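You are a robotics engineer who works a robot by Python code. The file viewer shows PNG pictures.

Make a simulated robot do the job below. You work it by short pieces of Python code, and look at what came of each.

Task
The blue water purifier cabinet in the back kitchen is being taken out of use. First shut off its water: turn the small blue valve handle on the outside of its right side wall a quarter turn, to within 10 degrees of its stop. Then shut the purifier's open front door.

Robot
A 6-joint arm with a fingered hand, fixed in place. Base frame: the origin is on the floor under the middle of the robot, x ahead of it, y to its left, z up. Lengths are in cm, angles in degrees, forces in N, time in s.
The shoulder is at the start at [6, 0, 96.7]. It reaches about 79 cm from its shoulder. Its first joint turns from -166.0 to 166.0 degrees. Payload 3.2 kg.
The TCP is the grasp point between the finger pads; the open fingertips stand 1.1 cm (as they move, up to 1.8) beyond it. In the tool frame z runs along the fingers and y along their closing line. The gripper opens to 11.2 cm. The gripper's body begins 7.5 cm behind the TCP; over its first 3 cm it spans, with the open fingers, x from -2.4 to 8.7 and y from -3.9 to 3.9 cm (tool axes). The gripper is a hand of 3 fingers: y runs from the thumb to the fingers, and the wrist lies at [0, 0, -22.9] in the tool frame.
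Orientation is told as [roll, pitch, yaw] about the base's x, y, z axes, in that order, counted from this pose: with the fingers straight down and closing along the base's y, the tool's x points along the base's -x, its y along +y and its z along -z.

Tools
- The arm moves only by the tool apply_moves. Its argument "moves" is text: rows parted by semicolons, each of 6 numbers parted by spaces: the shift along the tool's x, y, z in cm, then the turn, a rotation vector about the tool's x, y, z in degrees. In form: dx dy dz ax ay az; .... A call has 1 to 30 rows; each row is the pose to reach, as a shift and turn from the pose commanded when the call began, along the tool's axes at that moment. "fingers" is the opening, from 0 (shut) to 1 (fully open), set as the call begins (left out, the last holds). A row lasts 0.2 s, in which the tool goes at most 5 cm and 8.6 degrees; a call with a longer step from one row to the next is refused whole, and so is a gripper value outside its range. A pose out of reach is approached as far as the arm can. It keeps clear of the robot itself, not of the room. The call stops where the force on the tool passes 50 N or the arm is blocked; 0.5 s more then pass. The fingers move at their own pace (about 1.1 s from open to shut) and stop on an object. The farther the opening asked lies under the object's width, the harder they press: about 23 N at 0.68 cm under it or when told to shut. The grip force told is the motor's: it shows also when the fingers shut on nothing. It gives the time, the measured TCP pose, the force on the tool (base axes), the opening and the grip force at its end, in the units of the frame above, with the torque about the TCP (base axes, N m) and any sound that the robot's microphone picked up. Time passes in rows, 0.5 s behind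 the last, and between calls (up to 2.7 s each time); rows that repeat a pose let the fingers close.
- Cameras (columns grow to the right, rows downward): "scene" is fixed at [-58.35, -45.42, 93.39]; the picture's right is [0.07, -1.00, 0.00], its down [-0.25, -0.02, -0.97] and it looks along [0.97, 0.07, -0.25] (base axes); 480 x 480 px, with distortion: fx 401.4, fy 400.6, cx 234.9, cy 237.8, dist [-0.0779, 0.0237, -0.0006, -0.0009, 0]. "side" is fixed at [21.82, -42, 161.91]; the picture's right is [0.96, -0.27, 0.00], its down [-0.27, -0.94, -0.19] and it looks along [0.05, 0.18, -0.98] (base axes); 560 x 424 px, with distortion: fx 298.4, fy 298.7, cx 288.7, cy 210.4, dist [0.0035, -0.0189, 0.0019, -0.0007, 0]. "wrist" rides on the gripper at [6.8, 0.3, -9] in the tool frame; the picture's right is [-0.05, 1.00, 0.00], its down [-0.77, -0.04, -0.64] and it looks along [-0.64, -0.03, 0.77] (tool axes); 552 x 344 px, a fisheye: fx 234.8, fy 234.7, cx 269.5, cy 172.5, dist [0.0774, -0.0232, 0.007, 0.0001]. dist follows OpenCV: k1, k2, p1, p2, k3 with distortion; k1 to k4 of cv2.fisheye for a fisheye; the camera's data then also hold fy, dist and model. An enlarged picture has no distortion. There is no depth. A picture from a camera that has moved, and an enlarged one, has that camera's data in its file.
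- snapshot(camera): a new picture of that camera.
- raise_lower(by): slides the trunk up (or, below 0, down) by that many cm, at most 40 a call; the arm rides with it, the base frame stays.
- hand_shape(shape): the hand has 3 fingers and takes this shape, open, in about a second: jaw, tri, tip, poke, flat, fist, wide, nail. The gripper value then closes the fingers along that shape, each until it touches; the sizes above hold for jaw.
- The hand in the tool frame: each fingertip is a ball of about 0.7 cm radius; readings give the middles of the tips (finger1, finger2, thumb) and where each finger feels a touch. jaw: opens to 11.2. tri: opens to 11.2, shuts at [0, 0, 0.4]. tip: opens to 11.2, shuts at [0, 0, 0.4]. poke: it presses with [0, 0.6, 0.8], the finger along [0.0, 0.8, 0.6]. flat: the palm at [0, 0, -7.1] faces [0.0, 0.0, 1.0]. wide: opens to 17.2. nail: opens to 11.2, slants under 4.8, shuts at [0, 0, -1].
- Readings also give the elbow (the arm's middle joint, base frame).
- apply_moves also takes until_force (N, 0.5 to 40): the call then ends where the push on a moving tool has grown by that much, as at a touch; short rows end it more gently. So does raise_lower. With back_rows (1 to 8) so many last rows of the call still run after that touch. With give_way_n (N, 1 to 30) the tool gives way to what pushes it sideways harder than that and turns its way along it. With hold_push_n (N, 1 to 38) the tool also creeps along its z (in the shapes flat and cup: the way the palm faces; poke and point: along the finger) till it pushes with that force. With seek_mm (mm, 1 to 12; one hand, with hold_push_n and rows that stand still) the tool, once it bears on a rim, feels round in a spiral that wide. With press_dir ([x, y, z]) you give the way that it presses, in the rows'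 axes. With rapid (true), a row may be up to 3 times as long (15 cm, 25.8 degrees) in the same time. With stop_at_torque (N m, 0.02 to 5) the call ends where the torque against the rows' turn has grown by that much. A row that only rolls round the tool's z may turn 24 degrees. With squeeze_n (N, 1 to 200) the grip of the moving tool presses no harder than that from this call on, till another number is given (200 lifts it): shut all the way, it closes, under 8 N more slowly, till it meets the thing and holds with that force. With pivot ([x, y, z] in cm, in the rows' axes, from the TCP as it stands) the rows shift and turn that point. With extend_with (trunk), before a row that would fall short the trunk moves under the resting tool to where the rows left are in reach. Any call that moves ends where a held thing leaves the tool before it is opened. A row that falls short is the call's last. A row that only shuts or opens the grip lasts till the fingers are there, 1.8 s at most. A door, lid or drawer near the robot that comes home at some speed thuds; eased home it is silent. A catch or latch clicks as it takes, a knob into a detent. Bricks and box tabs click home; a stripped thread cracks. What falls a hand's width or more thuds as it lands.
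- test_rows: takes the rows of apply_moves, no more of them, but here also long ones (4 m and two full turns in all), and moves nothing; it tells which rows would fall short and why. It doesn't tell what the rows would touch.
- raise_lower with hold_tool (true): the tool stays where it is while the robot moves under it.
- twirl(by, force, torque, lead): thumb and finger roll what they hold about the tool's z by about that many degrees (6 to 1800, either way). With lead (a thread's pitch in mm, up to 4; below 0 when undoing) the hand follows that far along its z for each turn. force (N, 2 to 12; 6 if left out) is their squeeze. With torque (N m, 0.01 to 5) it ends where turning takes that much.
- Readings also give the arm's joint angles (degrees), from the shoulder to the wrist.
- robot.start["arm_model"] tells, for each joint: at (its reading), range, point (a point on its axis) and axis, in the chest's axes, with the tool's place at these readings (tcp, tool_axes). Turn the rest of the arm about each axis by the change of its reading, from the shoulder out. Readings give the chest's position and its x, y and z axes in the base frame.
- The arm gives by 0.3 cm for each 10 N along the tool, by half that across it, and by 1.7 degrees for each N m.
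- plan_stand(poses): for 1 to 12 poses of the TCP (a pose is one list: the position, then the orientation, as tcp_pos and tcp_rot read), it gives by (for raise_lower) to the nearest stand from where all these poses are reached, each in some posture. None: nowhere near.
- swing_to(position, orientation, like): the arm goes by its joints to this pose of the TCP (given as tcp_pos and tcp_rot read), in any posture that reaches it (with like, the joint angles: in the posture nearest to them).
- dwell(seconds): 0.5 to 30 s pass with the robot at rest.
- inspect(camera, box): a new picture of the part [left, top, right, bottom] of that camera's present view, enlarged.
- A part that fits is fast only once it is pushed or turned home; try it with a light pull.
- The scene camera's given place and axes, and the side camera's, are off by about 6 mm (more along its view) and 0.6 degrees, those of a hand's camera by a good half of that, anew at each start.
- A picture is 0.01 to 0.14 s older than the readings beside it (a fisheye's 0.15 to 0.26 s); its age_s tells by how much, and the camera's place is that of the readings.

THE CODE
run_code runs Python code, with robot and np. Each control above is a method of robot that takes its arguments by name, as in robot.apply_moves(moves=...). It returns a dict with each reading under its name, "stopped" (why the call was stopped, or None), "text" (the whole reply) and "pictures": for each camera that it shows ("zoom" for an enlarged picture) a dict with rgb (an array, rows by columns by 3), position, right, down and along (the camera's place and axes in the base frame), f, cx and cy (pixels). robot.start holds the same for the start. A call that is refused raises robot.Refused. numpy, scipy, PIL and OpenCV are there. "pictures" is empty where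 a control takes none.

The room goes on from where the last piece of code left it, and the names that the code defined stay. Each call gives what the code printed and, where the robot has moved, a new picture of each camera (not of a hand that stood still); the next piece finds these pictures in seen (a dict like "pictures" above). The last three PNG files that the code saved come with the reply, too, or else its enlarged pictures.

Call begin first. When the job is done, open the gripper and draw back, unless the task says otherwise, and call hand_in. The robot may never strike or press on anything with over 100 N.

Request:
begin()

```text
The code runs in /workdir/runs/start0.
t: 0.0
tcp_pos: [40.94, -20.02, 86.0]
tcp_rot: [0.0, 0.0, 0.0]
contact_force: [-0.4, -0.1, 0.1]
wrist_torque: [0.02, -0.01, 0.02]
opening: 11.2
finger_force: 0.1
shape: jaw
fingertips: [[1.07, 6.19, 0.5], [-1.02, 6.23, 0.5], [0.08, -6.31, 0.39]]
joint angles: [29.6, 28.4, 0.0, 96.6, -17.5, 64.5, -137.2]
elbow: [20.85, -8.16, 121.39]
trunk travel left (down, up): [-45.0, 14.0]
chest position: [-0.14, 0.0, 96.62]
chest axes: [[1.0, 0.0, 0.0], [0.0, 1.0, 0.0], [0.0, 0.0, 1.0]]
at 0 s; pictures: scene, wrist, side
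```

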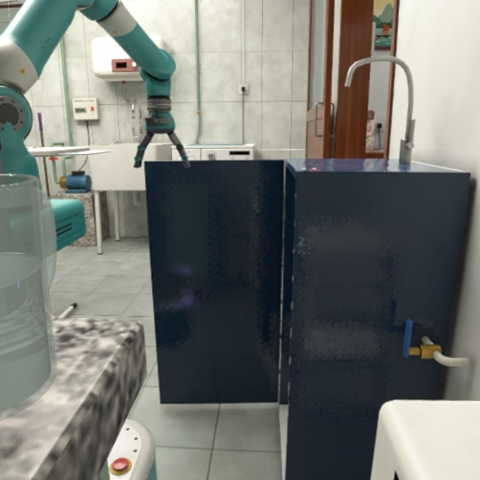

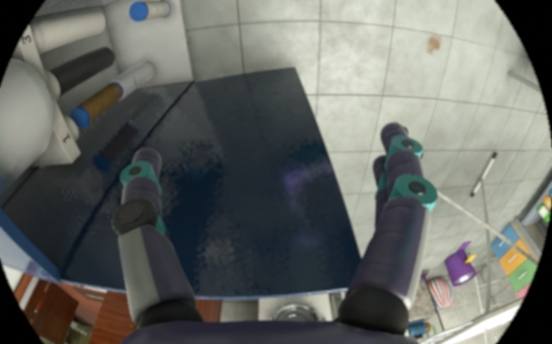

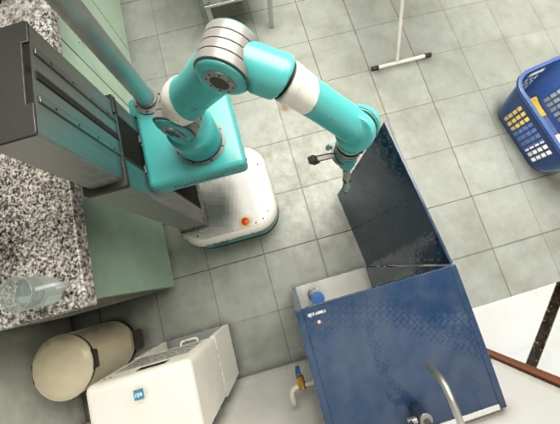

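```python
import json
print({k:v for k,v in robot.start.items() if k not in('pictures',)})
for k,p in robot.start['pictures'].items():
    print(k,{a:(b if a!='rgb' else b.shape) for a,b in p.items()})
r1=robot.inspect(camera='scene',box=[380,290,480,390])
r2=robot.inspect(camera='side',box=[265,345,345,424])
print(r1['text']); print(r2['text'])
for r in (r1,r2):
    print({a:(b if a!='rgb' else b.shape) for a,b in r['pictures']['zoom'].items()})
```

```text
{'stopped': None, 'text': 't: 0.0\ntcp_pos: [40.94, -20.02, 86.0]\ntcp_rot: [0.0, 0.0, 0.0]\ncontact_force: [-0.4, -0.1, 0.1]\nwrist_torque: [0.02, -0.01, 0.02]\nopening: 11.2\nfinger_force: 0.1\nshape: jaw\nfingertips: [[1.07, 6.19, 0.5], [-1.02, 6.23, 0.5], [0.08, -6.31, 0.39]]\njoint angles: [29.6, 28.4, 0.0, 96.6, -17.5, 64.5, -137.2]\nelbow: [20.85, -8.16, 121.39]\ntrunk travel left (down, up): [-45.0, 14.0]\nchest position: [-0.14, 0.0, 96.62]\nchest axes: [[1.0, 0.0, 0.0], [0.0, 1.0, 0.0], [0.0, 0.0, 1.0]]', 't': 0.0, 'tcp_pos': [40.94, -20.02, 86.0], 'tcp_rot': [0.0, 0.0, 0.0], 'contact_force': [-0.4, -0.1, 0.1], 'wrist_torque': [0.02, -0.01, 0.02], 'opening': 11.2, 'finger_force': 0.1, 'shape': 'jaw', 'fingertips': [[1.07, 6.19, 0.5], [-1.02, 6.23, 0.5], [0.08, -6.31, 0.39]], 'joint angles': [29.6, 28.4, 0.0, 96.6, -17.5, 64.5, -137.2], 'elbow': [20.85, -8.16, 121.39], 'trunk travel left (down, up)': [-45.0, 14.0], 'chest position': [-0.14, 0.0, 96.62], 'chest axes': [[1.0, 0.0, 0.0], [0.0, 1.0, 0.0], [0.0, 0.0, 1.0]], 'arm_model': {'at': [29.65, 28.39, 0.0, 96.58, -17.5, 64.48, -137.15], 'range': [[-164.0, 164.0], [-84.0, 118.0], [0.0, 0.0], [2.0, 147.0], [-164.0, 164.0], [-164.0, 164.0], [-172.0, 172.0]], 'point': [[6.0, 0.0, -15.22], [6.0, 0.0, 0.01], [9.67, -2.09, 7.81], [20.82, -8.43, 24.41], [28.46, -12.78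, 22.4], [41.11, -19.98, 12.22], [41.11, -19.98, 5.22]], 'axis': [[0.0, 0.0, -1.0], [0.4946, 0.8691, 0.0], [0.0, 0.0, 0.0], [0.4946, 0.8691, 0.0], [0.7122, -0.4053, -0.5732], [0.635, 0.5888, -0.5001], [0.0001, 0.0, -1.0]], 'slides': [False, False, False, False, False, False, False], 'tcp': [41.11, -19.98, -10.65], 'tool_axes': [[-1.0, 0.0001, -0.0001], [0.0001, 1.0, 0.0], [0.0001, 0.0, -1.0]]}}
scene {'position': array([-58.35, -45.42,  93.39]), 'right': array([ 0.0728, -0.9973,  0.    ]), 'down': array([-0.2511, -0.0183, -0.9678]), 'along': array([ 0.9652,  0.0704, -0.2518]), 'f': 401.4, 'cx': 234.9, 'cy': 237.8, 'fy': 400.6, 'dist': array([-0.0779,  0.0237, -0.0006, -0.0009,  0.    ]), 'model': 'radial', 'age_s': 0.055, 'rgb': (480, 480, 3)}
wrist {'position': array([ 34.38, -19.57,  94.96]), 'right': array([4.720e-02, 9.989e-01, 4.000e-04]), 'down': array([ 0.7705, -0.0368,  0.6365]), 'along': array([ 0.6358, -0.0297, -0.7713]), 'f': 234.8, 'cx': 269.5, 'cy': 172.5, 'fy': 234.7, 'dist': array([ 0.0774, -0.0232,  0.007 ,  0.0001]), 'model': 'fisheye', 'age_s': 0.17, 'rgb': (344, 552, 3)}
side {'position': array([ 21.82, -42.  , 161.91]), 'right': array([ 0.9623, -0.2718,  0.    ]), 'down': array([-0.2669, -0.9447, -0.1906]), 'along': array([ 0.0518,  0.1834, -0.9817]), 'f': 298.4, 'cx': 288.7, 'cy': 210.4, 'fy': 298.7, 'dist': array([ 0.0035, -0.0189,  0.0019, -0.0007,  0.    ]), 'model': 'radial', 'age_s': 0.069, 'rgb': (424, 560, 3)}
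4.44 times; it has an f, cx and cy of its own
5.30 times; it has an f, cx and cy of its own
{'position': array([-58.35, -45.42,  93.39]), 'right': array([ 0.0728, -0.9973,  0.    ]), 'down': array([-0.2511, -0.0183, -0.9678]), 'along': array([ 0.9652,  0.0704, -0.2518]), 'f': 1783.9, 'cx': -653.2, 'cy': -230.5, 'age_s': 0.055, 'rgb': (480, 480, 3)}
{'position': array([ 21.82, -42.  , 161.91]), 'right': array([ 0.9623, -0.2718,  0.    ]), 'down': array([-0.2669, -0.9447, -0.1906]), 'along': array([ 0.0518,  0.1834, -0.9817]), 'f': 1582.4, 'cx': 192.7, 'cy': -711.4, 'age_s': 0.069, 'rgb': (420, 560, 3)}
at 0 s; pictures: 002_zoom.png, 003_zoom.png
```

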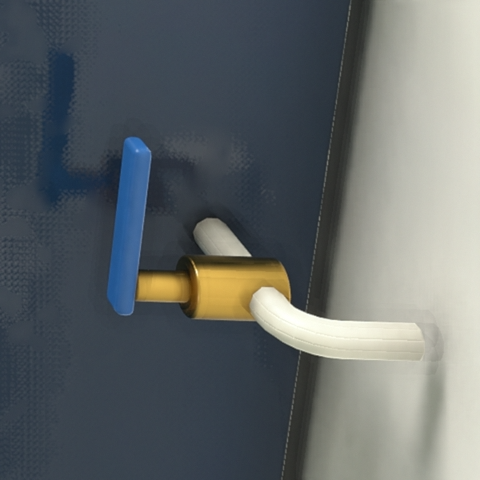

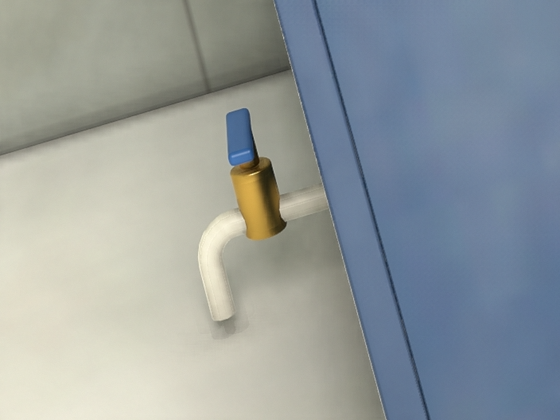

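```python
import cv2
from PIL import Image, ImageDraw
from scipy.spatial.transform import Rotation as Rot
np.set_printoptions(precision=2,suppress=True)
def ray(p,u,v):
    f=p['f'];fy=p.get('fy',f)
    K=np.array([[f,0,p['cx']],[0,fy,p['cy']],[0,0,1.]])
    pt=np.array([[[u,v]]],float)
    m=p.get('model')
    if m=='fisheye': n=cv2.fisheye.undistortPoints(pt,K,np.array(p['dist']))[0,0]
    elif m=='radial': n=cv2.undistortPoints(pt,K,np.array(p['dist']))[0,0]
    else: n=np.array([(u-p['cx'])/f,(v-p['cy'])/fy])
    d=n[0]*np.array(p['right'])+n[1]*np.array(p['down'])+np.array(p['along'])
    return np.array(p['position'],float),d/np.linalg.norm(d)
def proj(p,X):
    X=np.atleast_2d(np.array(X,float))-np.array(p['position'])
    c=np.stack([X@p['right'],X@p['down'],X@p['along']],1)
    f=p['f'];fy=p.get('fy',f)
    K=np.array([[f,0,p['cx']],[0,fy,p['cy']],[0,0,1.]])
    m=p.get('model')
    if m=='fisheye':
        r=np.hypot(c[:,0],c[:,1]);th=np.arctan2(r,c[:,2]);k=p['dist']
        td=th*(1+k[0]*th**2+k[1]*th**4+k[2]*th**6+k[3]*th**8)
        return np.stack([f*td*c[:,0]/r+p['cx'],fy*td*c[:,1]/r+p['cy']],1)
    d=np.array(p['dist']) if m=='radial' else np.zeros(5)
    return cv2.projectPoints(c,np.zeros(3),np.zeros(3),K,d)[0][:,0]
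def tri(*rs):
    A=np.zeros((3,3));b=np.zeros(3)
    for o,d in rs:
        M=np.eye(3)-np.outer(d,d);A+=M;b+=M@o
    X=np.linalg.solve(A,b)
    return X,[round(float(np.linalg.norm(np.cross(X-o,d))),2) for o,d in rs]
def onz(r,z):
    o,d=r;return o+d*(z-o[2])/d[2]
S0=robot.start['pictures'];zs=r1['pictures']['zoom'];zt=r2['pictures']['zoom']
print('lever top',tri(ray(zs,137,146),ray(zt,240,157)))
print('lever bottom',tri(ray(zs,121,308),ray(zt,237,113)))
print('body front',tri(ray(zs,188,288),ray(zt,251,170)))
print('body back',tri(ray(zs,287,288),ray(zt,267,230)))
print('pipe wall',tri(ray(zs,207,232),ray(zt,330,197)))
print('pipe end',tri(ray(zs,425,342),ray(zt,222,318)))
sc=S0['scene'];sd=S0['side']
print('cab top front near',tri(ray(sc,295,172),ray(sd,297,310)))
print('cab top front far',tri(ray(sc,287,160),ray(sd,456,265)))
print('door top free',tri(ray(sc,145,161),ray(sd,385,124)))
print('door bottom free',tri(ray(sc,160,403),ray(sd,338,194)))
print('cab top back far',tri(ray(sc,405,159),ray(sd,505,406)))
a=robot.inspect(camera='side',box=[280,100,520,424])
b=robot.inspect(camera='scene',box=[130,130,480,480])
c=robot.inspect(camera='side',box=[80,280,360,424])
```

```text
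lever top (array([ 15.52, -74.84,  57.74]), [0.07, 0.07])
lever bottom (array([ 15.55, -74.89,  49.74]), [0.06, 0.06])
body front (array([ 15.58, -77.88,  50.88]), [0.13, 0.13])
body back (array([ 15.52, -81.8 ,  51.04]), [0.17, 0.17])
pipe wall (array([ 20.07, -80.51,  51.29]), [0.26, 0.26])
pipe end (array([ 11.38, -85.77,  51.15]), [0.07, 0.07])
cab top front near (array([ 21.1 , -51.71,  86.23]), [0.32, 0.32])
cab top front far (array([ 62.42, -52.3 ,  85.98]), [0.27, 0.27])
door top free (array([ 57.99, -11.08,  85.67]), [0.49, 0.49])
door bottom free (array([ 58.87, -10.64,   2.33]), [0.07, 0.07])
cab top back far (array([ 61.39, -85.89,  86.63]), [0.27, 0.27])
at 0 s; pictures: 004_zoom.png, 005_zoom.png, 006_zoom.png
```

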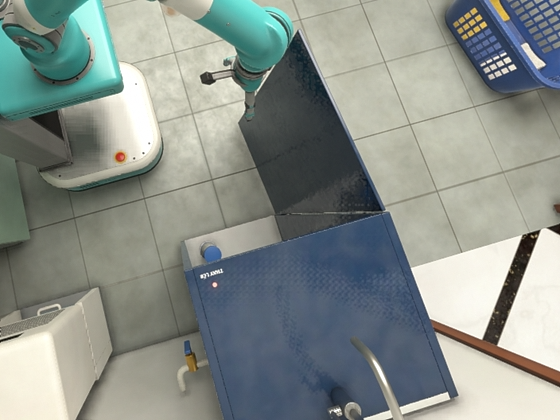

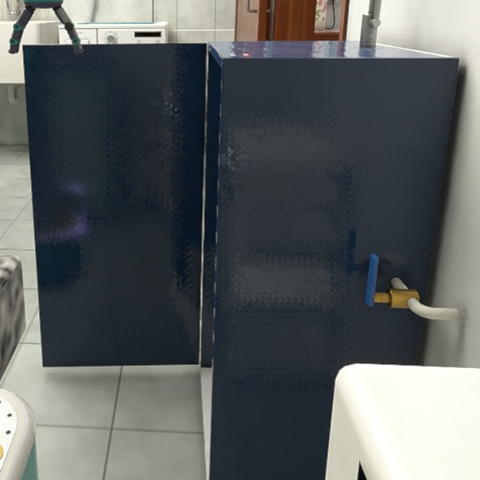

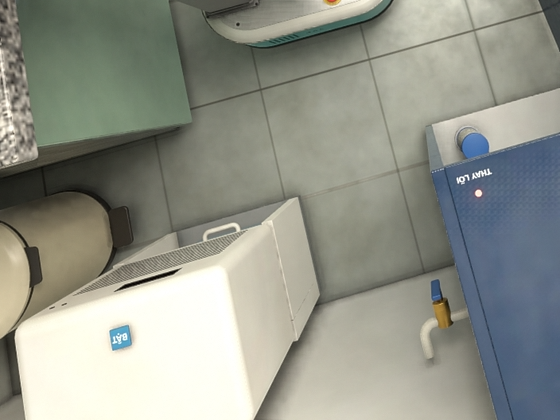

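```python
print('white top corner',tri(ray(sc,383,403),ray(sd,207,342)))
cz=c['pictures']['zoom']
print('white base corner',onz(ray(cz,298,197),0),onz(ray(cz,319,297),0))
print('counter corner',tri(ray(sc,143,322),ray(sd,97,305)))
print('green cab corner',onz(ray(cz,191,123),0))
AM=robot.start['arm_model']
R0=np.array([[-1,0,0],[0,1,0],[0,0,-1.]])
def rpy2R(r): return Rot.from_euler('xyz',r,degrees=True).as_matrix()@R0
def R2rpy(R): return Rot.from_matrix(R@R0.T).as_euler('xyz',degrees=True)
def fk(q,chest):
    T=np.eye(4);pts=[]
    for i in range(7):
        p=np.array(AM['point'][i]);ax=np.array(AM['axis'][i])
        pts.append((T@np.r_[p,1])[:3]+chest)
        if np.linalg.norm(ax)<.5: continue
        Ri=Rot.from_rotvec(ax/np.linalg.norm(ax)*np.radians(q[i]-AM['at'][i])).as_matrix()
        Ti=np.eye(4);Ti[:3,:3]=Ri;Ti[:3,3]=p-Ri@p
        T=T@Ti
    return (T@np.r_[AM['tcp'],1])[:3]+chest,T[:3,:3]@np.array(AM['tool_axes']).T,np.array(pts)
from scipy.optimize import least_squares
idx=[0,1,3,4,5,6]
def ik(P,R,chest,q0):
    lo=np.array([AM['range'][i][0] for i in idx]);hi=np.array([AM['range'][i][1] for i in idx])
    def f(x):
        q=np.zeros(7);q[idx]=x
        p,Rr,_=fk(q,chest)
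        return np.r_[p-P,20*Rot.from_matrix(Rr@R.T).as_rotvec()]
    s=least_squares(f,np.clip(np.array(q0,float)[idx],lo+.1,hi-.1),bounds=(lo,hi))
    q=np.zeros(7);q[idx]=s.x
    return q,np.linalg.norm(s.fun)
def Rax(ax,deg): return Rot.from_rotvec(np.array(ax,float)/np.linalg.norm(ax)*np.radians(deg)).as_matrix()
Rg0=np.array([[0,0,1.],[-1,0,0],[0,-1,0]]).T
print(np.linalg.det(Rg0))
for tz in (58,65,72):
  ch=np.array([-0.14,0,tz])
  for q0 in ([80,60,0,40,0,-30,0],[80,60,0,40,150,30,-150],[80,60,0,40,-150,30,150]):
    q=q0
    for ang in (0,45,90):
        Ry=Rax([0,-1,0],ang)
        R=Rax([0,0,1],10)@Ry@Rg0
        P=np.array([15.5,-75,51])+Ry@np.array([0,0,5.])
        q,e=ik(P,R,ch,q);print(tz,ang,q,round(e,2),R2rpy(R))
```

```text
white top corner (array([-10.86, -59.78,  57.85]), [2.42, 2.42])
white base corner [-15.81 -60.32   0.  ] [-16.33 -85.03   0.  ]
counter corner (array([-30.2 , -36.7 ,  78.98]), [0.58, 0.58])
green cab corner [-38.8  -34.43   0.  ]
1.0
solution.py:74: UserWarning: Gimbal lock detected. Setting third angle to zero since it is not possible to uniquely determine all angles.
58 0 [ 83.84  67.15   0.    53.43   1.64 -35.71 105.62] 0.0 [-100.   90.    0.]
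58 45 [ 87.68  68.23   0.    54.54  -3.95 -38.95 156.76] 0.0 [-90.  45.  10.]
58 90 [ 84.03  74.62   0.    44.58  21.17 -29.99 172.  ] 4.28 [-90.   0.  10.]
58 0 [ 83.84  67.15   0.    53.42 163.35  35.71 -92.69] 0.0 [-100.   90.    0.]
58 45 [ 87.68  68.23   0.    54.53 156.    38.95 -43.32] 0.0 [-90.  45.  10.]
58 90 [ 89.28  72.94   0.    52.65 153.32  42.54   1.67] 0.0 [-90.   0.  10.]
58 0 [ 83.84  67.15   0.    53.43   1.64 -35.71 105.62] 0.0 [-100.   90.    0.]
58 45 [ 87.68  68.23   0.    54.54  -3.95 -38.95 156.76] 0.0 [-90.  45.  10.]
58 90 [ 84.03  74.62   0.    44.58  21.17 -29.99 172.  ] 4.28 [-90.   0.  10.]
65 0 [ 83.84  76.83   0.    48.76   4.17 -41.54 106.09] 0.0 [-100.   90.    0.]
65 45 [ 87.68  78.45   0.    48.7   -1.17 -43.96 156.42] 0.0 [-90.  45.  10.]
65 90 [ 85.06 103.51   0.     2.    15.56 -17.27 172.  ] 3.41 [-90.   0.  10.]
65 0 [ 83.84  76.83   0.    48.75 162.69  41.54 -95.4 ] 0.0 [-100.   90.    0.]
65 45 [ 87.68  78.45   0.    48.69 156.02  43.95 -46.42] 0.0 [-90.  45.  10.]
65 90 [ 89.28  84.78   0.    42.99 153.37  45.03   0.03] 0.0 [-90.   0.  10.]
65 0 [ 83.84  76.83   0.    48.76   4.17 -41.54 106.09] 0.0 [-100.   90.    0.]
65 45 [ 87.68  78.45   0.    48.7   -1.17 -43.96 156.42] 0.0 [-90.  45.  10.]
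65 90 [ 85.06 103.51   0.     2.    15.56 -17.27 172.  ] 3.41 [-90.   0.  10.]
72 0 [ 83.84  90.41   0.    35.08   4.12 -41.43 106.08] 0.0 [-100.   90.    0.]
72 45 [ 87.68  93.01   0.    32.78  -1.99 -42.41 156.48] 0.0 [-90.  45.  10.]
72 90 [ 84.68 109.55   0.     2.    17.53 -21.95 172.  ] 3.36 [-90.   0.  10.]
72 0 [ 83.84  90.42   0.    35.06 162.71  41.42 -95.35] 0.0 [-100.   90.    0.]
72 45 [ 87.68  93.02   0.    32.77 156.05  42.4  -45.49] 0.0 [-90.  45.  10.]
72 90 [ 89.2  105.11   0.    13.95 152.79  34.68   7.09] 0.39 [-90.   0.  10.]
72 0 [ 83.89 106.15   0.     2.    -6.75 -22.13 107.31] 0.61 [-100.   90.    0.]
72 45 [ 87.75 107.62   0.     2.   -15.79 -24.86 162.03] 0.42 [-90.  45.  10.]
72 90 [ 84.68 109.55   0.     2.    17.53 -21.95 172.  ] 3.36 [-90.   0.  10.]
at 0 s; pictures: none, as the robot has not moved
```

```python
import warnings; warnings.filterwarnings('ignore')
last=robot.start
def pose(r=None):
    r=r or last
    return np.array(r['tcp_pos'],float),rpy2R(r['tcp_rot'])
def rows_from(poses,P0,Rc):
    out=[]
    for P,R in poses:
        d=Rc.T@(np.array(P)-P0);w=np.degrees(Rot.from_matrix(Rc.T@R).as_rotvec())
        out.append(' '.join('%.3f'%x for x in np.r_[d,w]))
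    return '; '.join(out)
for yaw in (10,13,16):
  ch=np.array([-0.14,0,59]);q=[80,60,0,40,150,30,-100]
  for ang in (0,30,60,90):
        Ry=Rax([0,-1,0],ang)
        R=Rax([0,0,1],yaw)@Ry@Rg0
        P=np.array([15.5,-75.3,51])+Ry@np.array([0,0,5.])
        q,e=ik(P,R,ch,q);print(yaw,ang,q,round(e,2))
ch=np.array(last['chest position'])
Rv=Rax([0,0,1],13)@Rg0
qv,e=ik(np.array([10,-62,97.]),Rv,ch,[85,40,0,90,150,50,-90]);print(qv,e)
qa=np.array(last['joint angles'])
for s in np.linspace(0,1,11):
    p,R,pts=fk(qa+(qv-qa)*s,ch);print(round(s,1),p,R[:,2],R[:,0],'wrist',pts[5],'elbow',pts[3])
```

```text
10 0 [ 83.88  69.22   0.    51.27 163.28  35.61 -92.59] 0.0
10 30 [ 86.57  69.46   0.    52.32 158.03  37.58 -59.21] 0.0
10 60 [ 88.56  71.67   0.    51.81 154.46  39.98 -27.66] 0.0
10 90 [ 89.28  75.27   0.    49.84 153.29  42.     2.04] 0.0
13 0 [ 85.16  69.59   0.    50.46 154.81  35.99 -85.45] 0.0
13 30 [ 87.85  69.98   0.    51.17 149.9   38.08 -52.51] 0.0
13 60 [ 89.83  72.31   0.    50.39 146.71  40.49 -21.39] 0.0
13 90 [ 90.55  75.97   0.    48.24 145.84  42.4    8.02] 0.0
16 0 [ 86.43  70.24   0.    49.03 146.36  36.64 -78.41] 0.0
16 30 [ 89.11  70.78   0.    49.41 141.8   38.81 -45.88] 0.0
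16 60 [ 91.08  73.24   0.    48.32 138.97  41.18 -15.11] 0.0
16 90 [ 91.79  76.99   0.    45.94 138.34  42.94  14.11] 0.0
[ 91.46  41.39   0.   103.99 144.48  66.43 -98.36] 4.4203333844181545e-13
0.0 [ 40.97 -19.94  85.95] [-0.  0. -1.] [-1. -0.  0.] wrist [ 40.99 -19.95 108.82] elbow [ 20.69  -8.42 121.03]
0.1 [ 41.43 -19.15  85.36] [ 0.12  0.2  -0.97] [-0.94  0.34 -0.05] wrist [ 38.71 -23.68 107.61] elbow [ 20.14 -10.29 120.63]
0.2 [ 42.85 -19.66  85.89] [ 0.3   0.33 -0.9 ] [-0.76  0.65 -0.02] wrist [ 36.02 -27.12 106.4 ] elbow [ 19.35 -12.13 120.23]
0.3 [ 44.56 -21.95  87.32] [ 0.51  0.36 -0.78] [-0.5   0.86  0.07] wrist [ 32.93 -30.23 105.19] elbow [ 18.32 -13.91 119.81]
0.4 [ 45.73 -26.19  89.36] [ 0.71  0.3  -0.64] [-0.2   0.95  0.22] wrist [ 29.51 -32.96 103.99] elbow [ 17.05 -15.59 119.38]
0.5 [ 45.54 -32.18  91.67] [ 0.86  0.14 -0.49] [0.08 0.91 0.4 ] wrist [ 25.8  -35.27 102.8 ] elbow [ 15.56 -17.15 118.94]
0.6 [ 43.27 -39.36  93.92] [ 0.94 -0.1  -0.34] [0.29 0.76 0.58] wrist [ 21.85 -37.13 101.62] elbow [ 13.85 -18.56 118.49]
0.7 [ 38.48 -46.91  95.8 ] [ 0.91 -0.37 -0.2 ] [0.38 0.53 0.75] wrist [ 17.72 -38.52 100.44] elbow [ 11.95 -19.78 118.02]
0.8 [ 31.08 -53.84  97.04] [ 0.77 -0.63 -0.1 ] [0.35 0.29 0.89] wrist [ 13.47 -39.42  99.28] elbow [  9.87 -20.79 117.55]
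0.9 [ 21.36 -59.15  97.47] [ 0.53 -0.85 -0.03] [0.21 0.1  0.97] wrist [  9.16 -39.82  98.13] elbow [  7.65 -21.57 117.06]
1.0 [ 10. -62.  97.] [ 0.22 -0.97 -0.  ] [ 0. -0.  1.] wrist [  4.85 -39.72  97.  ] elbow [  5.3  -22.1  116.57]
at 0 s; pictures: none, as the robot has not moved
```

```python
def show(r):
    global last
    last=r
    for k in ('t','stopped','tcp_pos','tcp_rot','contact_force','wrist_torque','opening','finger_force','joint angles','elbow','chest position','trunk travel left (down, up)'):
        if k in r: print(k,r[k],end=' | ')
    ex=[l for l in r['text'].split('\n') if not any(l.startswith(k) for k in ('t:','tcp_','contact_force','wrist_torque','opening','finger_force','joint angles','elbow','chest','trunk','shape','fingertips'))]
    print(ex)
    return r
show(robot.raise_lower(by=6))
ch=np.array(last['chest position']);qa=np.array(last['joint angles'])
for part in (np.linspace(0,.5,21)[1:],np.linspace(.5,1,21)[1:]):
    P0,Rc=pose()
    ps=[fk(qa+(qv-qa)*s,ch)[:2] for s in part]
    r=show(robot.apply_moves(moves=rows_from(ps,P0,Rc),fingers=0.5))
    if r['stopped']: break
```

```text
t 1.3 | stopped None | tcp_pos [41.04, -20.0, 91.88] | tcp_rot [0.0, 0.0, 0.0] | contact_force [-0.5, 0.5, -0.3] | wrist_torque [0.0, 0.04, 0.0] | opening 11.2 | finger_force 0.1 | joint angles [29.6, 28.4, 0.0, 96.7, -17.5, 64.4, -137.1] | elbow [20.68, -8.37, 126.83] | chest position [-0.05, 0.05, 102.78] | trunk travel left (down, up) [-51.0, 8.0] | []
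t 5.8 | stopped None | tcp_pos [45.78, -32.05, 97.83] | tcp_rot [57.9, 23.6, -95.1] | contact_force [0.1, 0.9, 0.3] | wrist_torque [-0.02, 0.04, -0.03] | opening 5.51 | finger_force 0.1 | joint angles [60.3, 34.5, 0.0, 100.5, 63.3, 65.4, -117.3] | elbow [15.73, -17.04, 125.46] | chest position [-0.05, 0.04, 102.78] | trunk travel left (down, up) [-51.0, 8.0] | ["joints allow a turn about the tool's z of: [290.0, -50.0]"]
t 10.3 | stopped None | tcp_pos [9.9, -62.14, 103.51] | tcp_rot [81.4, 89.7, -175.5] | contact_force [0.9, 0.2, -0.7] | wrist_torque [-0.01, 0.02, 0.0] | opening 5.51 | finger_force 0.1 | joint angles [91.9, 40.9, 0.0, 103.4, 144.0, 65.2, -97.5] | elbow [5.57, -21.71, 122.62] | chest position [-0.05, 0.03, 102.78] | trunk travel left (down, up) [-51.0, 8.0] | ["joints allow a turn about the tool's z of: [270.0, -70.0]"]
at 10 s; pictures: scene, wrist, side
```

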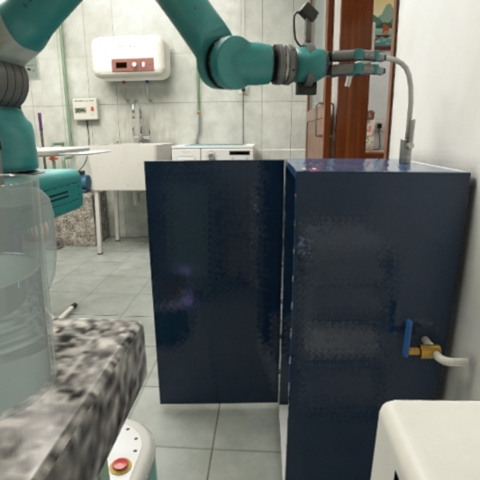

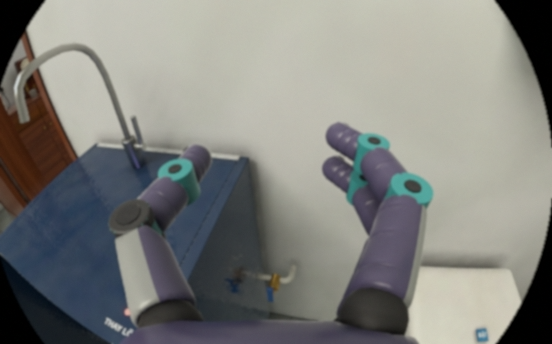

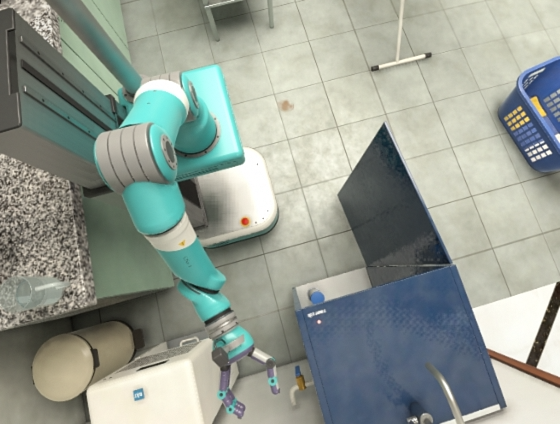

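```python
V=[dict(seen)]
print(last['fingertips'])
show(robot.raise_lower(by=-26,until_force=8))
```

```text
[[1.02, 3.41, 0.45], [-1.02, 3.36, 0.43], [0.02, -3.54, 0.45]]
t 27.1 | stopped None | tcp_pos [9.87, -62.21, 77.51] | tcp_rot [-98.5, 89.8, 4.4] | contact_force [-0.5, 0.3, -0.1] | wrist_torque [-0.01, -0.01, -0.03] | opening 5.51 | finger_force 0.0 | joint angles [91.8, 41.2, 0.0, 103.4, 144.2, 65.6, -97.4] | elbow [5.08, -22.11, 96.78] | chest position [0.03, 0.03, 76.84] | trunk travel left (down, up) [-25.0, 34.0] | []
at 27 s; pictures: scene, wrist, side
```

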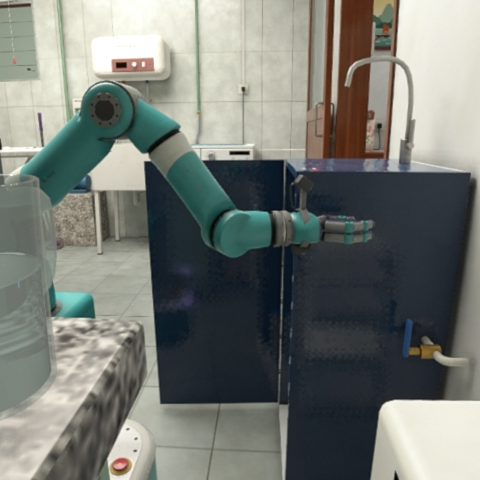

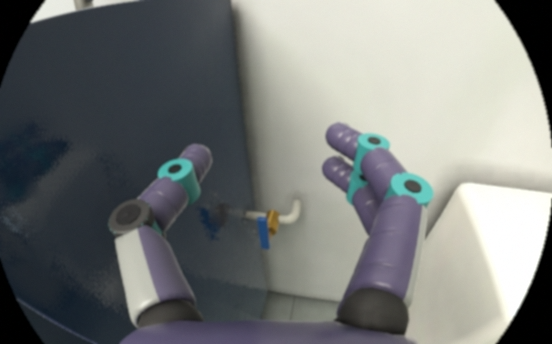

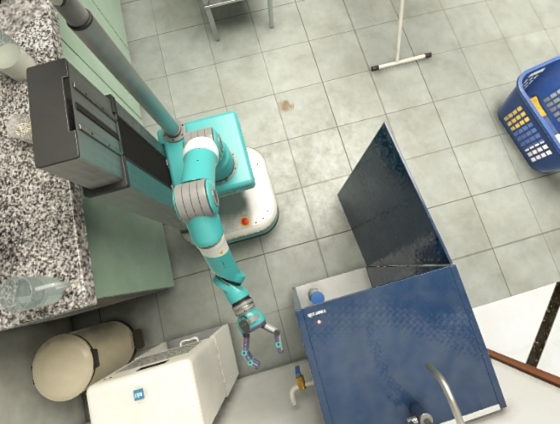

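```python
V.append(dict(seen))
Z=[]
Z.append(robot.inspect(camera='wrist',box=[215,180,325,260])['pictures']['zoom'])
show(robot.raise_lower(by=-17,until_force=8))
s=robot.snapshot(camera='wrist')['pictures']['wrist']
uv=proj(s,[15.5,-76,53.5])[0];print(uv)
Z.append(robot.inspect(camera='wrist',box=[int(uv[0]-55),int(uv[1]-50),int(uv[0]+55),int(uv[1]+50)])['pictures']['zoom'])
for z in Z: print({a:(b if a!='rgb' else b.shape) for a,b in z.items()})
```

```text
t 38.1 | stopped None | tcp_pos [9.86, -62.2, 60.54] | tcp_rot [-102.5, 89.8, 0.6] | contact_force [0.0, 1.0, -0.2] | wrist_torque [0.05, 0.0, 0.01] | opening 5.51 | finger_force 0.1 | joint angles [91.8, 41.1, 0.0, 103.4, 144.1, 65.4, -97.2] | elbow [5.34, -21.88, 79.7] | chest position [0.09, 0.01, 59.66] | trunk travel left (down, up) [-8.0, 51.0] | []
[252.72 135.17]
{'position': array([  7.62, -53.59,  84.24]), 'right': array([-0.97, -0.22, -0.05]), 'down': array([-0.1 ,  0.63, -0.77]), 'along': array([ 0.2 , -0.75, -0.63]), 'f': 1118.9, 'cx': 273.2, 'cy': 38.2, 'age_s': 0.17, 'rgb': (552, 552, 3)}
{'position': array([  7.61, -53.57,  67.25]), 'right': array([-0.97, -0.23, -0.05]), 'down': array([-0.11,  0.63, -0.77]), 'along': array([ 0.2 , -0.74, -0.64]), 'f': 1113.1, 'cx': 365.9, 'cy': 466.6, 'age_s': 0.188, 'rgb': (552, 552, 3)}
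at 38 s; pictures: scene, wrist, side, 013_zoom.png, 016_zoom.png
```

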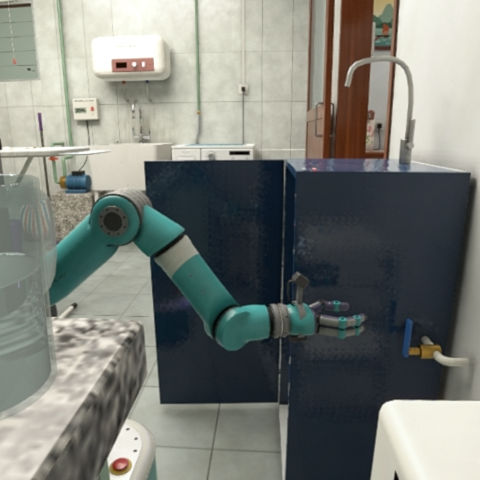

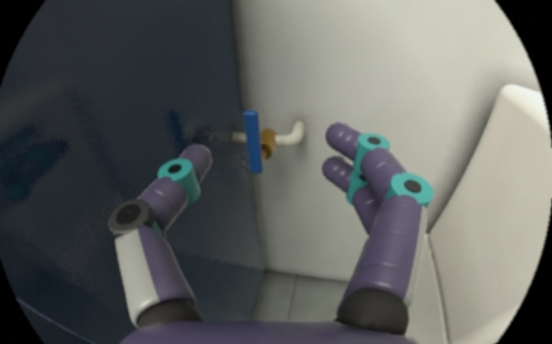

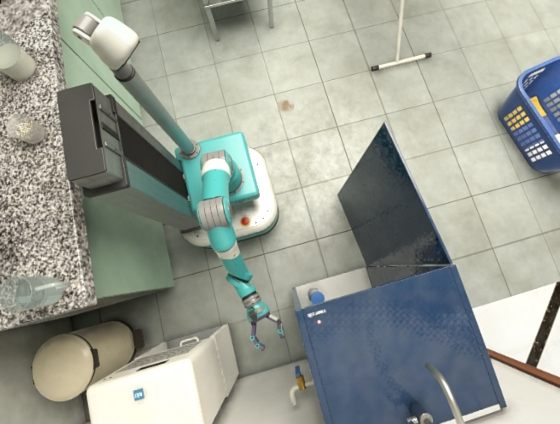

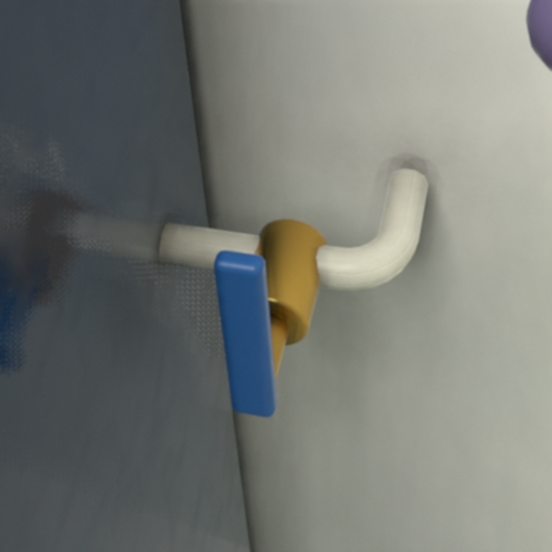

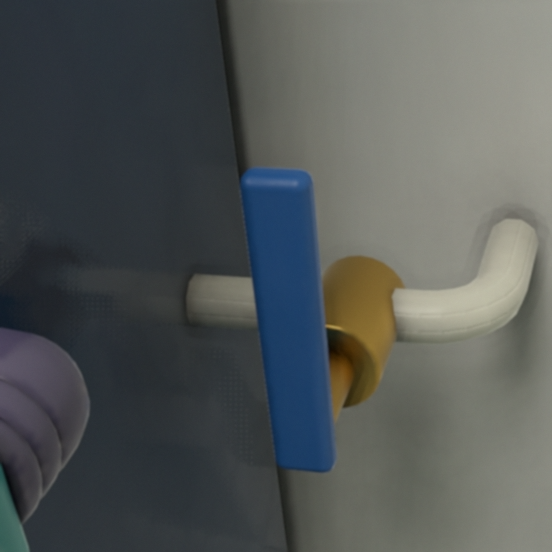

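```python
V.append(dict(seen))
print('top',tri(ray(Z[0],240,258),ray(Z[1],277,177)), tri(ray(Z[0],240,258),ray(Z[1],277,177),ray(zs,137,144),ray(zt,240,157)))
print('bottom front',tri(ray(Z[0],254,414),ray(Z[1],306,470)))
print('pipe at cabinet',tri(ray(Z[0],163,245),ray(Z[1],190,299)))
print('pipe end',tri(ray(Z[0],409,178),ray(Z[1],515,232)))
o,d=ray(Z[1],242,190);o2,d2=ray(Z[1],314,190)
print('width',o+d*(-74.8-o[1])/d[1],o2+d2*(-74.8-o2[1])/d2[1])
P,R=pose()
tips=P+np.array(last['fingertips'])@R.T
print(tips)
from PIL import ImageFont
def mark(p,X,name,col='red',up=1):
    im=Image.fromarray(p['rgb']).resize((p['rgb'].shape[1]*up,p['rgb'].shape[0]*up),Image.LANCZOS);dr=ImageDraw.Draw(im)
    for u,v in (proj(p,X)+.5)*up: dr.ellipse([u-3,v-3,u+3,v+3],outline=col)
    im.save(name)
za=robot.inspect(camera='scene',box=[320,270,440,390])['pictures']['zoom']
zb=robot.inspect(camera='side',box=[235,315,335,400])['pictures']['zoom']
mark(za,tips,'a.png');mark(zb,tips,'b.png');mark(seen['wrist'],tips,'c.png',up=2)
```

```text
top (array([ 15.08, -75.06,  56.85]), [0.01, 0.01]) (array([ 15.21, -74.78,  57.4 ]), [0.29, 0.46, 0.51, 0.35])
bottom front (array([ 14.96, -74.49,  49.06]), [0.01, 0.01])
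pipe at cabinet (array([ 20.03, -80.31,  50.24]), [0.02, 0.02])
pipe end (array([ 11.  , -85.45,  50.4 ]), [0.0, 0.0])
width [ 15.83 -74.8   56.62] [ 14.2  -74.8   56.72]
[[  6.64 -63.41  61.55]
 [  6.69 -63.38  59.51]
 [ 13.41 -61.84  60.57]]
at 38 s; pictures: a.png, b.png, c.png
```

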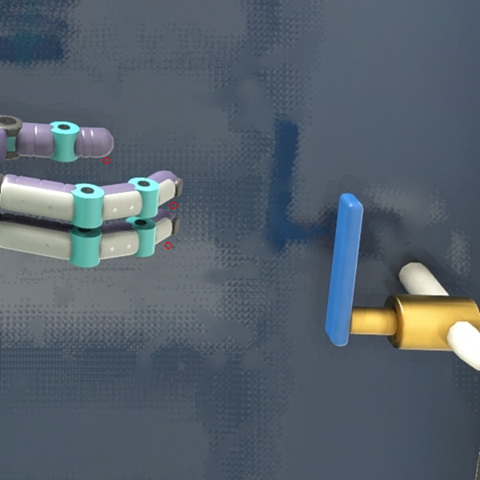

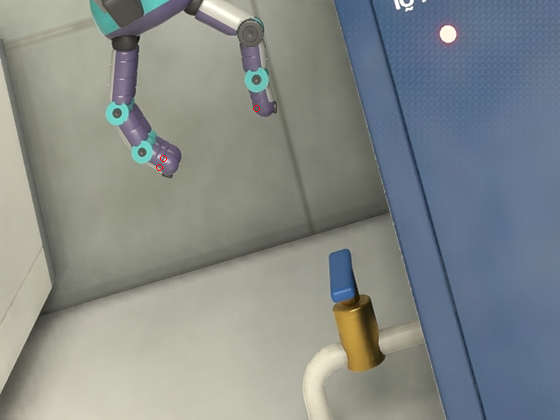

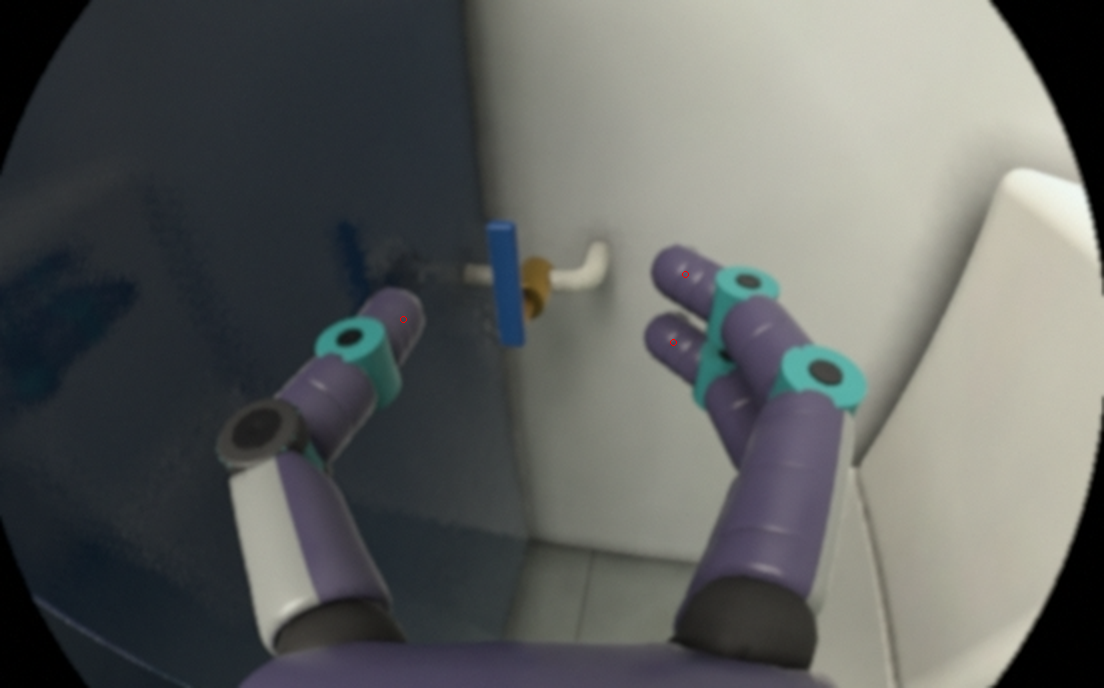

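```python
from scipy.spatial.transform import Slerp
def line(P1,R1,step=2.0,dstep=5.0,start=None):
    P0,Rc=start or pose()
    n=int(np.ceil(max(np.linalg.norm(np.array(P1)-P0)/step,np.degrees(Rot.from_matrix(Rc.T@R1).magnitude())/dstep,1)))
    sl=Slerp([0,1],Rot.from_matrix([Rc,R1]))
    return [(P0+(np.array(P1)-P0)*s,sl(s).as_matrix()) for s in np.linspace(0,1,n+1)[1:]]
def go(ps,**kw):
    P0,Rc=pose()
    return show(robot.apply_moves(moves=rows_from(ps,P0,Rc),**kw))
AX=np.array([15.05,-75.0,50.15]);RAD=4.7;YAW=12
def vpose(ang,rad=None,ax=None):
    Ry=Rax([0,-1,0],ang)
    return (AX if ax is None else ax)+Ry@np.array([0,0,rad or RAD]),Rax([0,0,1],YAW)@Ry@Rg0
Pg,Rg=vpose(0)
Pp=Pg-4.5*Rg[:,2]
ps=line(Pp,Rg,step=1.0)
print(robot.test_rows(moves=rows_from(ps+[vpose(a) for a in range(0,100,15)],*pose()))['text'])
go(ps,fingers=0.33,until_force=6)
print(Pp,last['fingertips'])
za=robot.inspect(camera='scene',box=[350,290,450,390])['pictures']['zoom']
zb=robot.inspect(camera='side',box=[250,330,335,400])['pictures']['zoom']
```

```text
every row is in reach
fingertips at the last pose, as now bent (base frame): [[9.4, -75.6, 46.7], [11.4, -75.2, 46.7], [10.4, -75.4, 53.6]]
t 42.9 | stopped None | tcp_pos [14.0, -70.57, 54.83] | tcp_rot [46.5, 89.9, 148.4] | contact_force [0.8, -0.2, 0.5] | wrist_torque [-0.03, -0.01, 0.01] | opening 3.71 | finger_force 0.0 | joint angles [86.0, 61.0, 0.0, 74.4, 155.0, 53.4, -96.6] | elbow [7.69, -27.12, 71.11] | chest position [0.09, 0.0, 59.67] | trunk travel left (down, up) [-8.0, 51.0] | ["joints allow a turn about the tool's z of: [270.0, -70.0]"]
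[ 14.11 -70.6   54.85] [[1.05, 2.48, 0.44], [-1.06, 2.51, 0.41], [-0.01, -2.54, 0.27]]
at 43 s; pictures: scene, wrist, side, 022_zoom.png, 023_zoom.png
```

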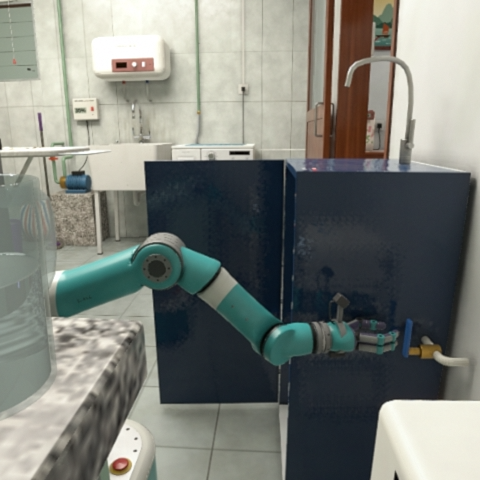

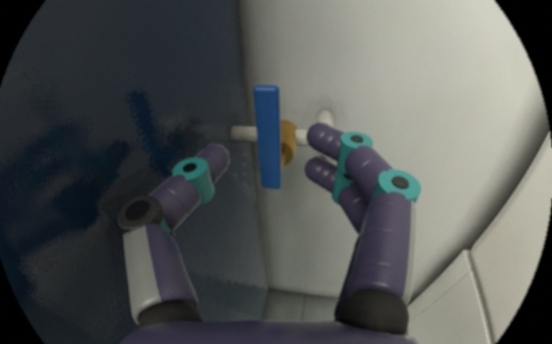

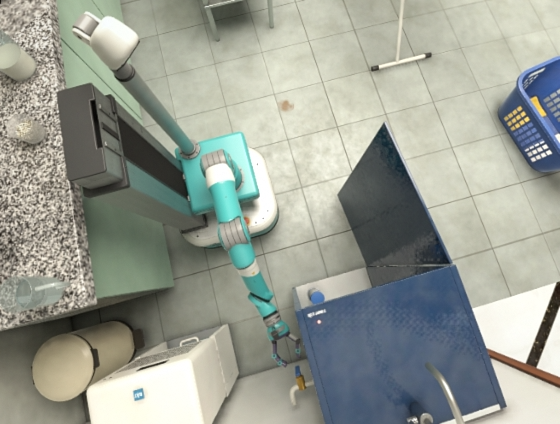

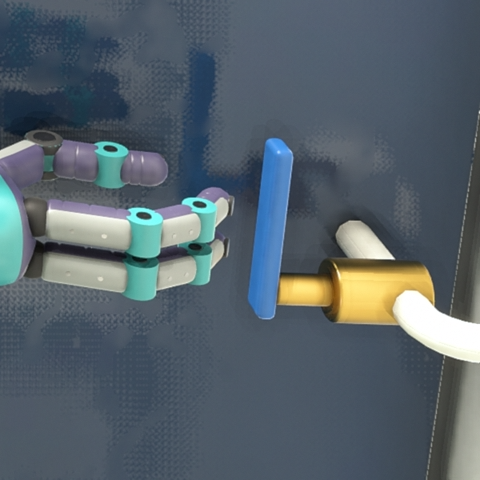

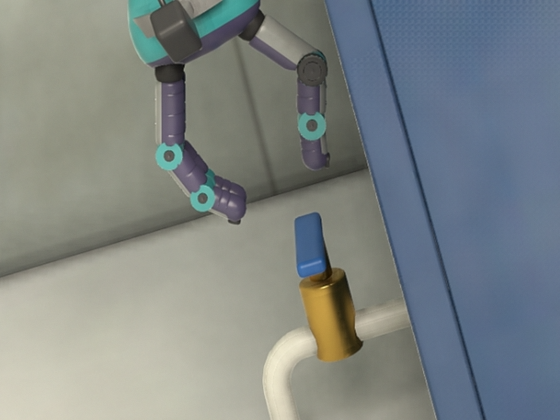

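```python
P,R=pose();tips=P+np.array(last['fingertips'])@R.T;print(tips)
print('thumb',onz(ray(zb,316,154),54.85),'knuckle outer',onz(ray(zb,328,65),54.85),'lever top',onz(ray(zb,312,267),56.9))
print('wall floor line',onz(ray(zb,367,168),0))
Z.append(robot.inspect(camera='wrist',box=[200,70,340,200])['pictures']['zoom'])
print({a:(b if a!='rgb' else b.shape) for a,b in Z[-1].items()})
print(proj(Z[-1],[[15.05,-75.05,56.9],[15.05,-74.6,49.1],[20,-80.3,50.2]]))
```

```text
[[ 11.67 -71.51  55.88]
 [ 11.63 -71.49  53.77]
 [ 16.54 -70.31  54.82]]
thumb [ 17.25 -70.33  54.85] knuckle outer [ 19.19 -66.04  54.85] lever top [ 15.55 -75.18  56.9 ]
wall floor line [ 18.73 -87.06   0.  ]
{'position': array([ 11.95, -61.83,  61.58]), 'right': array([-0.98, -0.2 , -0.04]), 'down': array([-0.1 ,  0.63, -0.77]), 'along': array([ 0.18, -0.75, -0.64]), 'f': 857.3, 'cx': 273.8, 'cy': 426.3, 'age_s': 0.175, 'rgb': (552, 552, 3)}
[[264.93 106.07]
 [279.4  486.37]
 [136.41 287.72]]
at 43 s; pictures: 025_zoom.png
```

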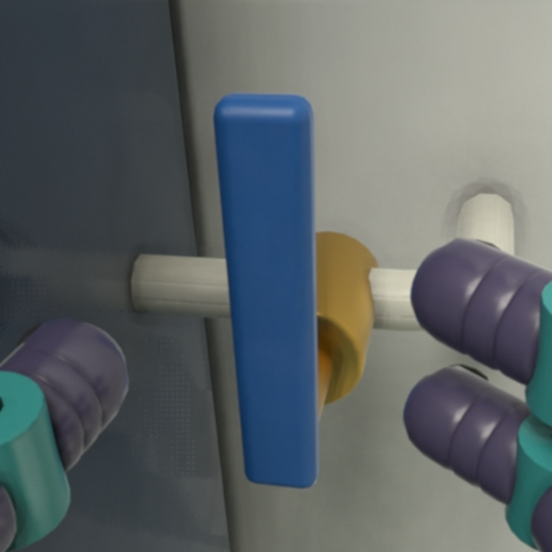

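```python
YAW=15
Pg,Rg=vpose(0)
go(line(Pg-4.0*Rg[:,2],Rg,step=.5,dstep=1.5),fingers=0.27,until_force=6)
go(line(Pg,Rg,step=.5),until_force=4)
print(Pg,last['fingertips'])
za=robot.inspect(camera='scene',box=[350,290,450,390])['pictures']['zoom']
zb=robot.inspect(camera='side',box=[250,330,335,400])['pictures']['zoom']
```

```text
t 44.0 | stopped None | tcp_pos [14.15, -71.09, 54.77] | tcp_rot [60.6, 89.7, 165.4] | contact_force [0.9, -0.6, -0.2] | wrist_torque [-0.01, 0.0, 0.01] | opening 3.01 | finger_force 0.1 | joint angles [87.3, 62.5, 0.0, 71.1, 149.0, 52.2, -91.5] | elbow [7.43, -27.92, 70.37] | chest position [0.09, 0.0, 59.67] | trunk travel left (down, up) [-8.0, 51.0] | ["joints allow a turn about the tool's z of: [260.0, -80.0]"]
t 46.2 | stopped None | tcp_pos [14.96, -75.06, 54.91] | tcp_rot [-144.6, 89.9, -39.3] | contact_force [0.4, -0.3, -0.8] | wrist_torque [0.0, 0.01, 0.01] | opening 3.02 | finger_force 0.1 | joint angles [86.7, 71.6, 0.0, 50.3, 148.4, 39.4, -82.0] | elbow [7.68, -29.27, 65.71] | chest position [0.09, 0.01, 59.67] | trunk travel left (down, up) [-8.0, 51.0] | ["joints allow a turn about the tool's z of: [250.0, -90.0]"]
[ 15.05 -75.    54.85] [[0.99, 2.2, 0.51], [-0.98, 2.29, 0.46], [-0.03, -2.29, 0.28]]
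at 46 s; pictures: scene, wrist, side, 028_zoom.png, 029_zoom.png
```

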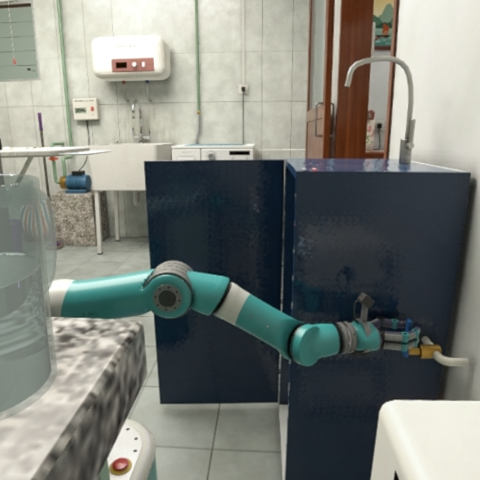

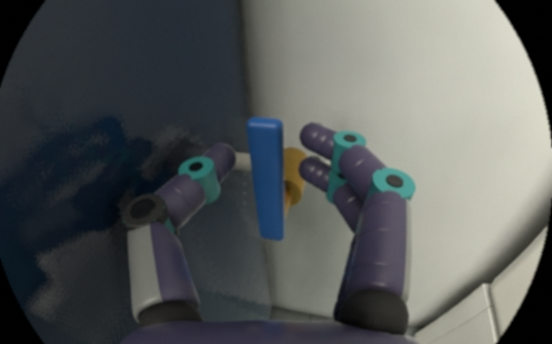

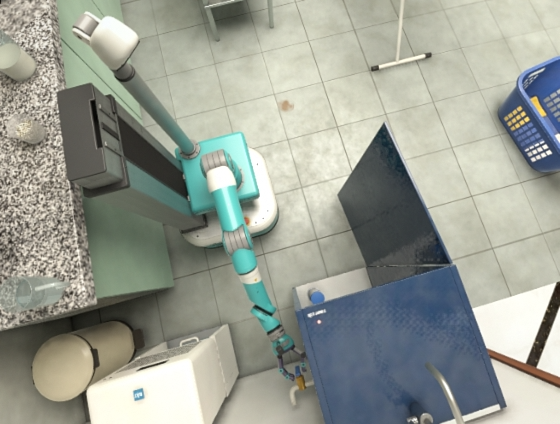

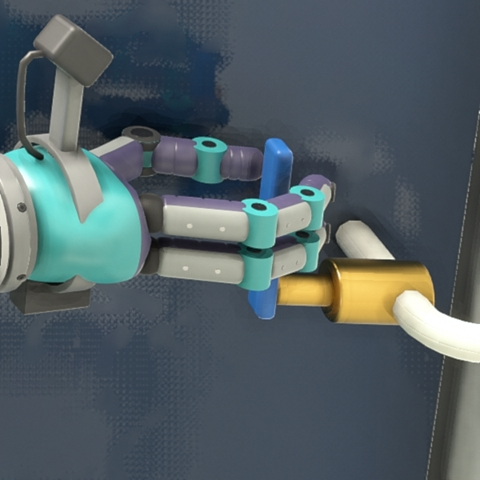

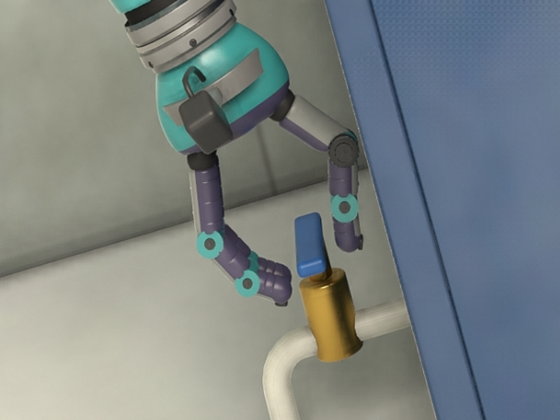

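```python
AX=np.array([15.05,-74.9,50.15])
Pg,Rg=vpose(0)
go([(Pg,Rg)]*8,fingers=0.0,squeeze_n=10)
print(last['text'])
zb=robot.inspect(camera='side',box=[250,330,335,400])['pictures']['zoom']
```

```text
t 47.9 | stopped None | tcp_pos [15.23, -74.95, 54.88] | tcp_rot [-150.1, 89.8, -45.0] | contact_force [-2.1, -3.4, 0.1] | wrist_torque [-0.03, -0.04, -0.01] | opening 1.28 | finger_force 9.7 | joint angles [86.5, 71.5, 0.0, 50.5, 148.8, 39.5, -82.5] | elbow [7.7, -29.01, 65.84] | chest position [0.08, 0.0, 59.67] | trunk travel left (down, up) [-8.0, 51.0] | ['mean force: [-1.02, -1.13, 0.21]', 'touch: [[1.0, 1.03, 0.33], [-1.0, 1.05, 0.34], [-0.01, -0.62, 0.05]]', "joints allow a turn about the tool's z of: [250.0, -90.0]"]
t: 47.9
tcp_pos: [15.23, -74.95, 54.88]
tcp_rot: [-150.1, 89.8, -45.0]
contact_force: [-2.1, -3.4, 0.1]
mean force: [-1.02, -1.13, 0.21]
wrist_torque: [-0.03, -0.04, -0.01]
opening: 1.28
finger_force: 9.7
shape: jaw
fingertips: [[0.93, 1.47, 0.43], [-0.97, 1.52, 0.42], [0.03, -1.1, 0.21]]
touch: [[1.0, 1.03, 0.33], [-1.0, 1.05, 0.34], [-0.01, -0.62, 0.05]]
joint angles: [86.5, 71.5, 0.0, 50.5, 148.8, 39.5, -82.5]
elbow: [7.7, -29.01, 65.84]
joints allow a turn about the tool's z of: [250.0, -90.0]
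trunk travel left (down, up): [-8.0, 51.0]
chest position: [0.08, 0.0, 59.67]
chest axes: [[1.0, -0.0002, 0.0002], [0.0002, 1.0, 0.0002], [-0.0002, -0.0002, 1.0]]
at 48 s; pictures: scene, wrist, side, 032_zoom.png
```

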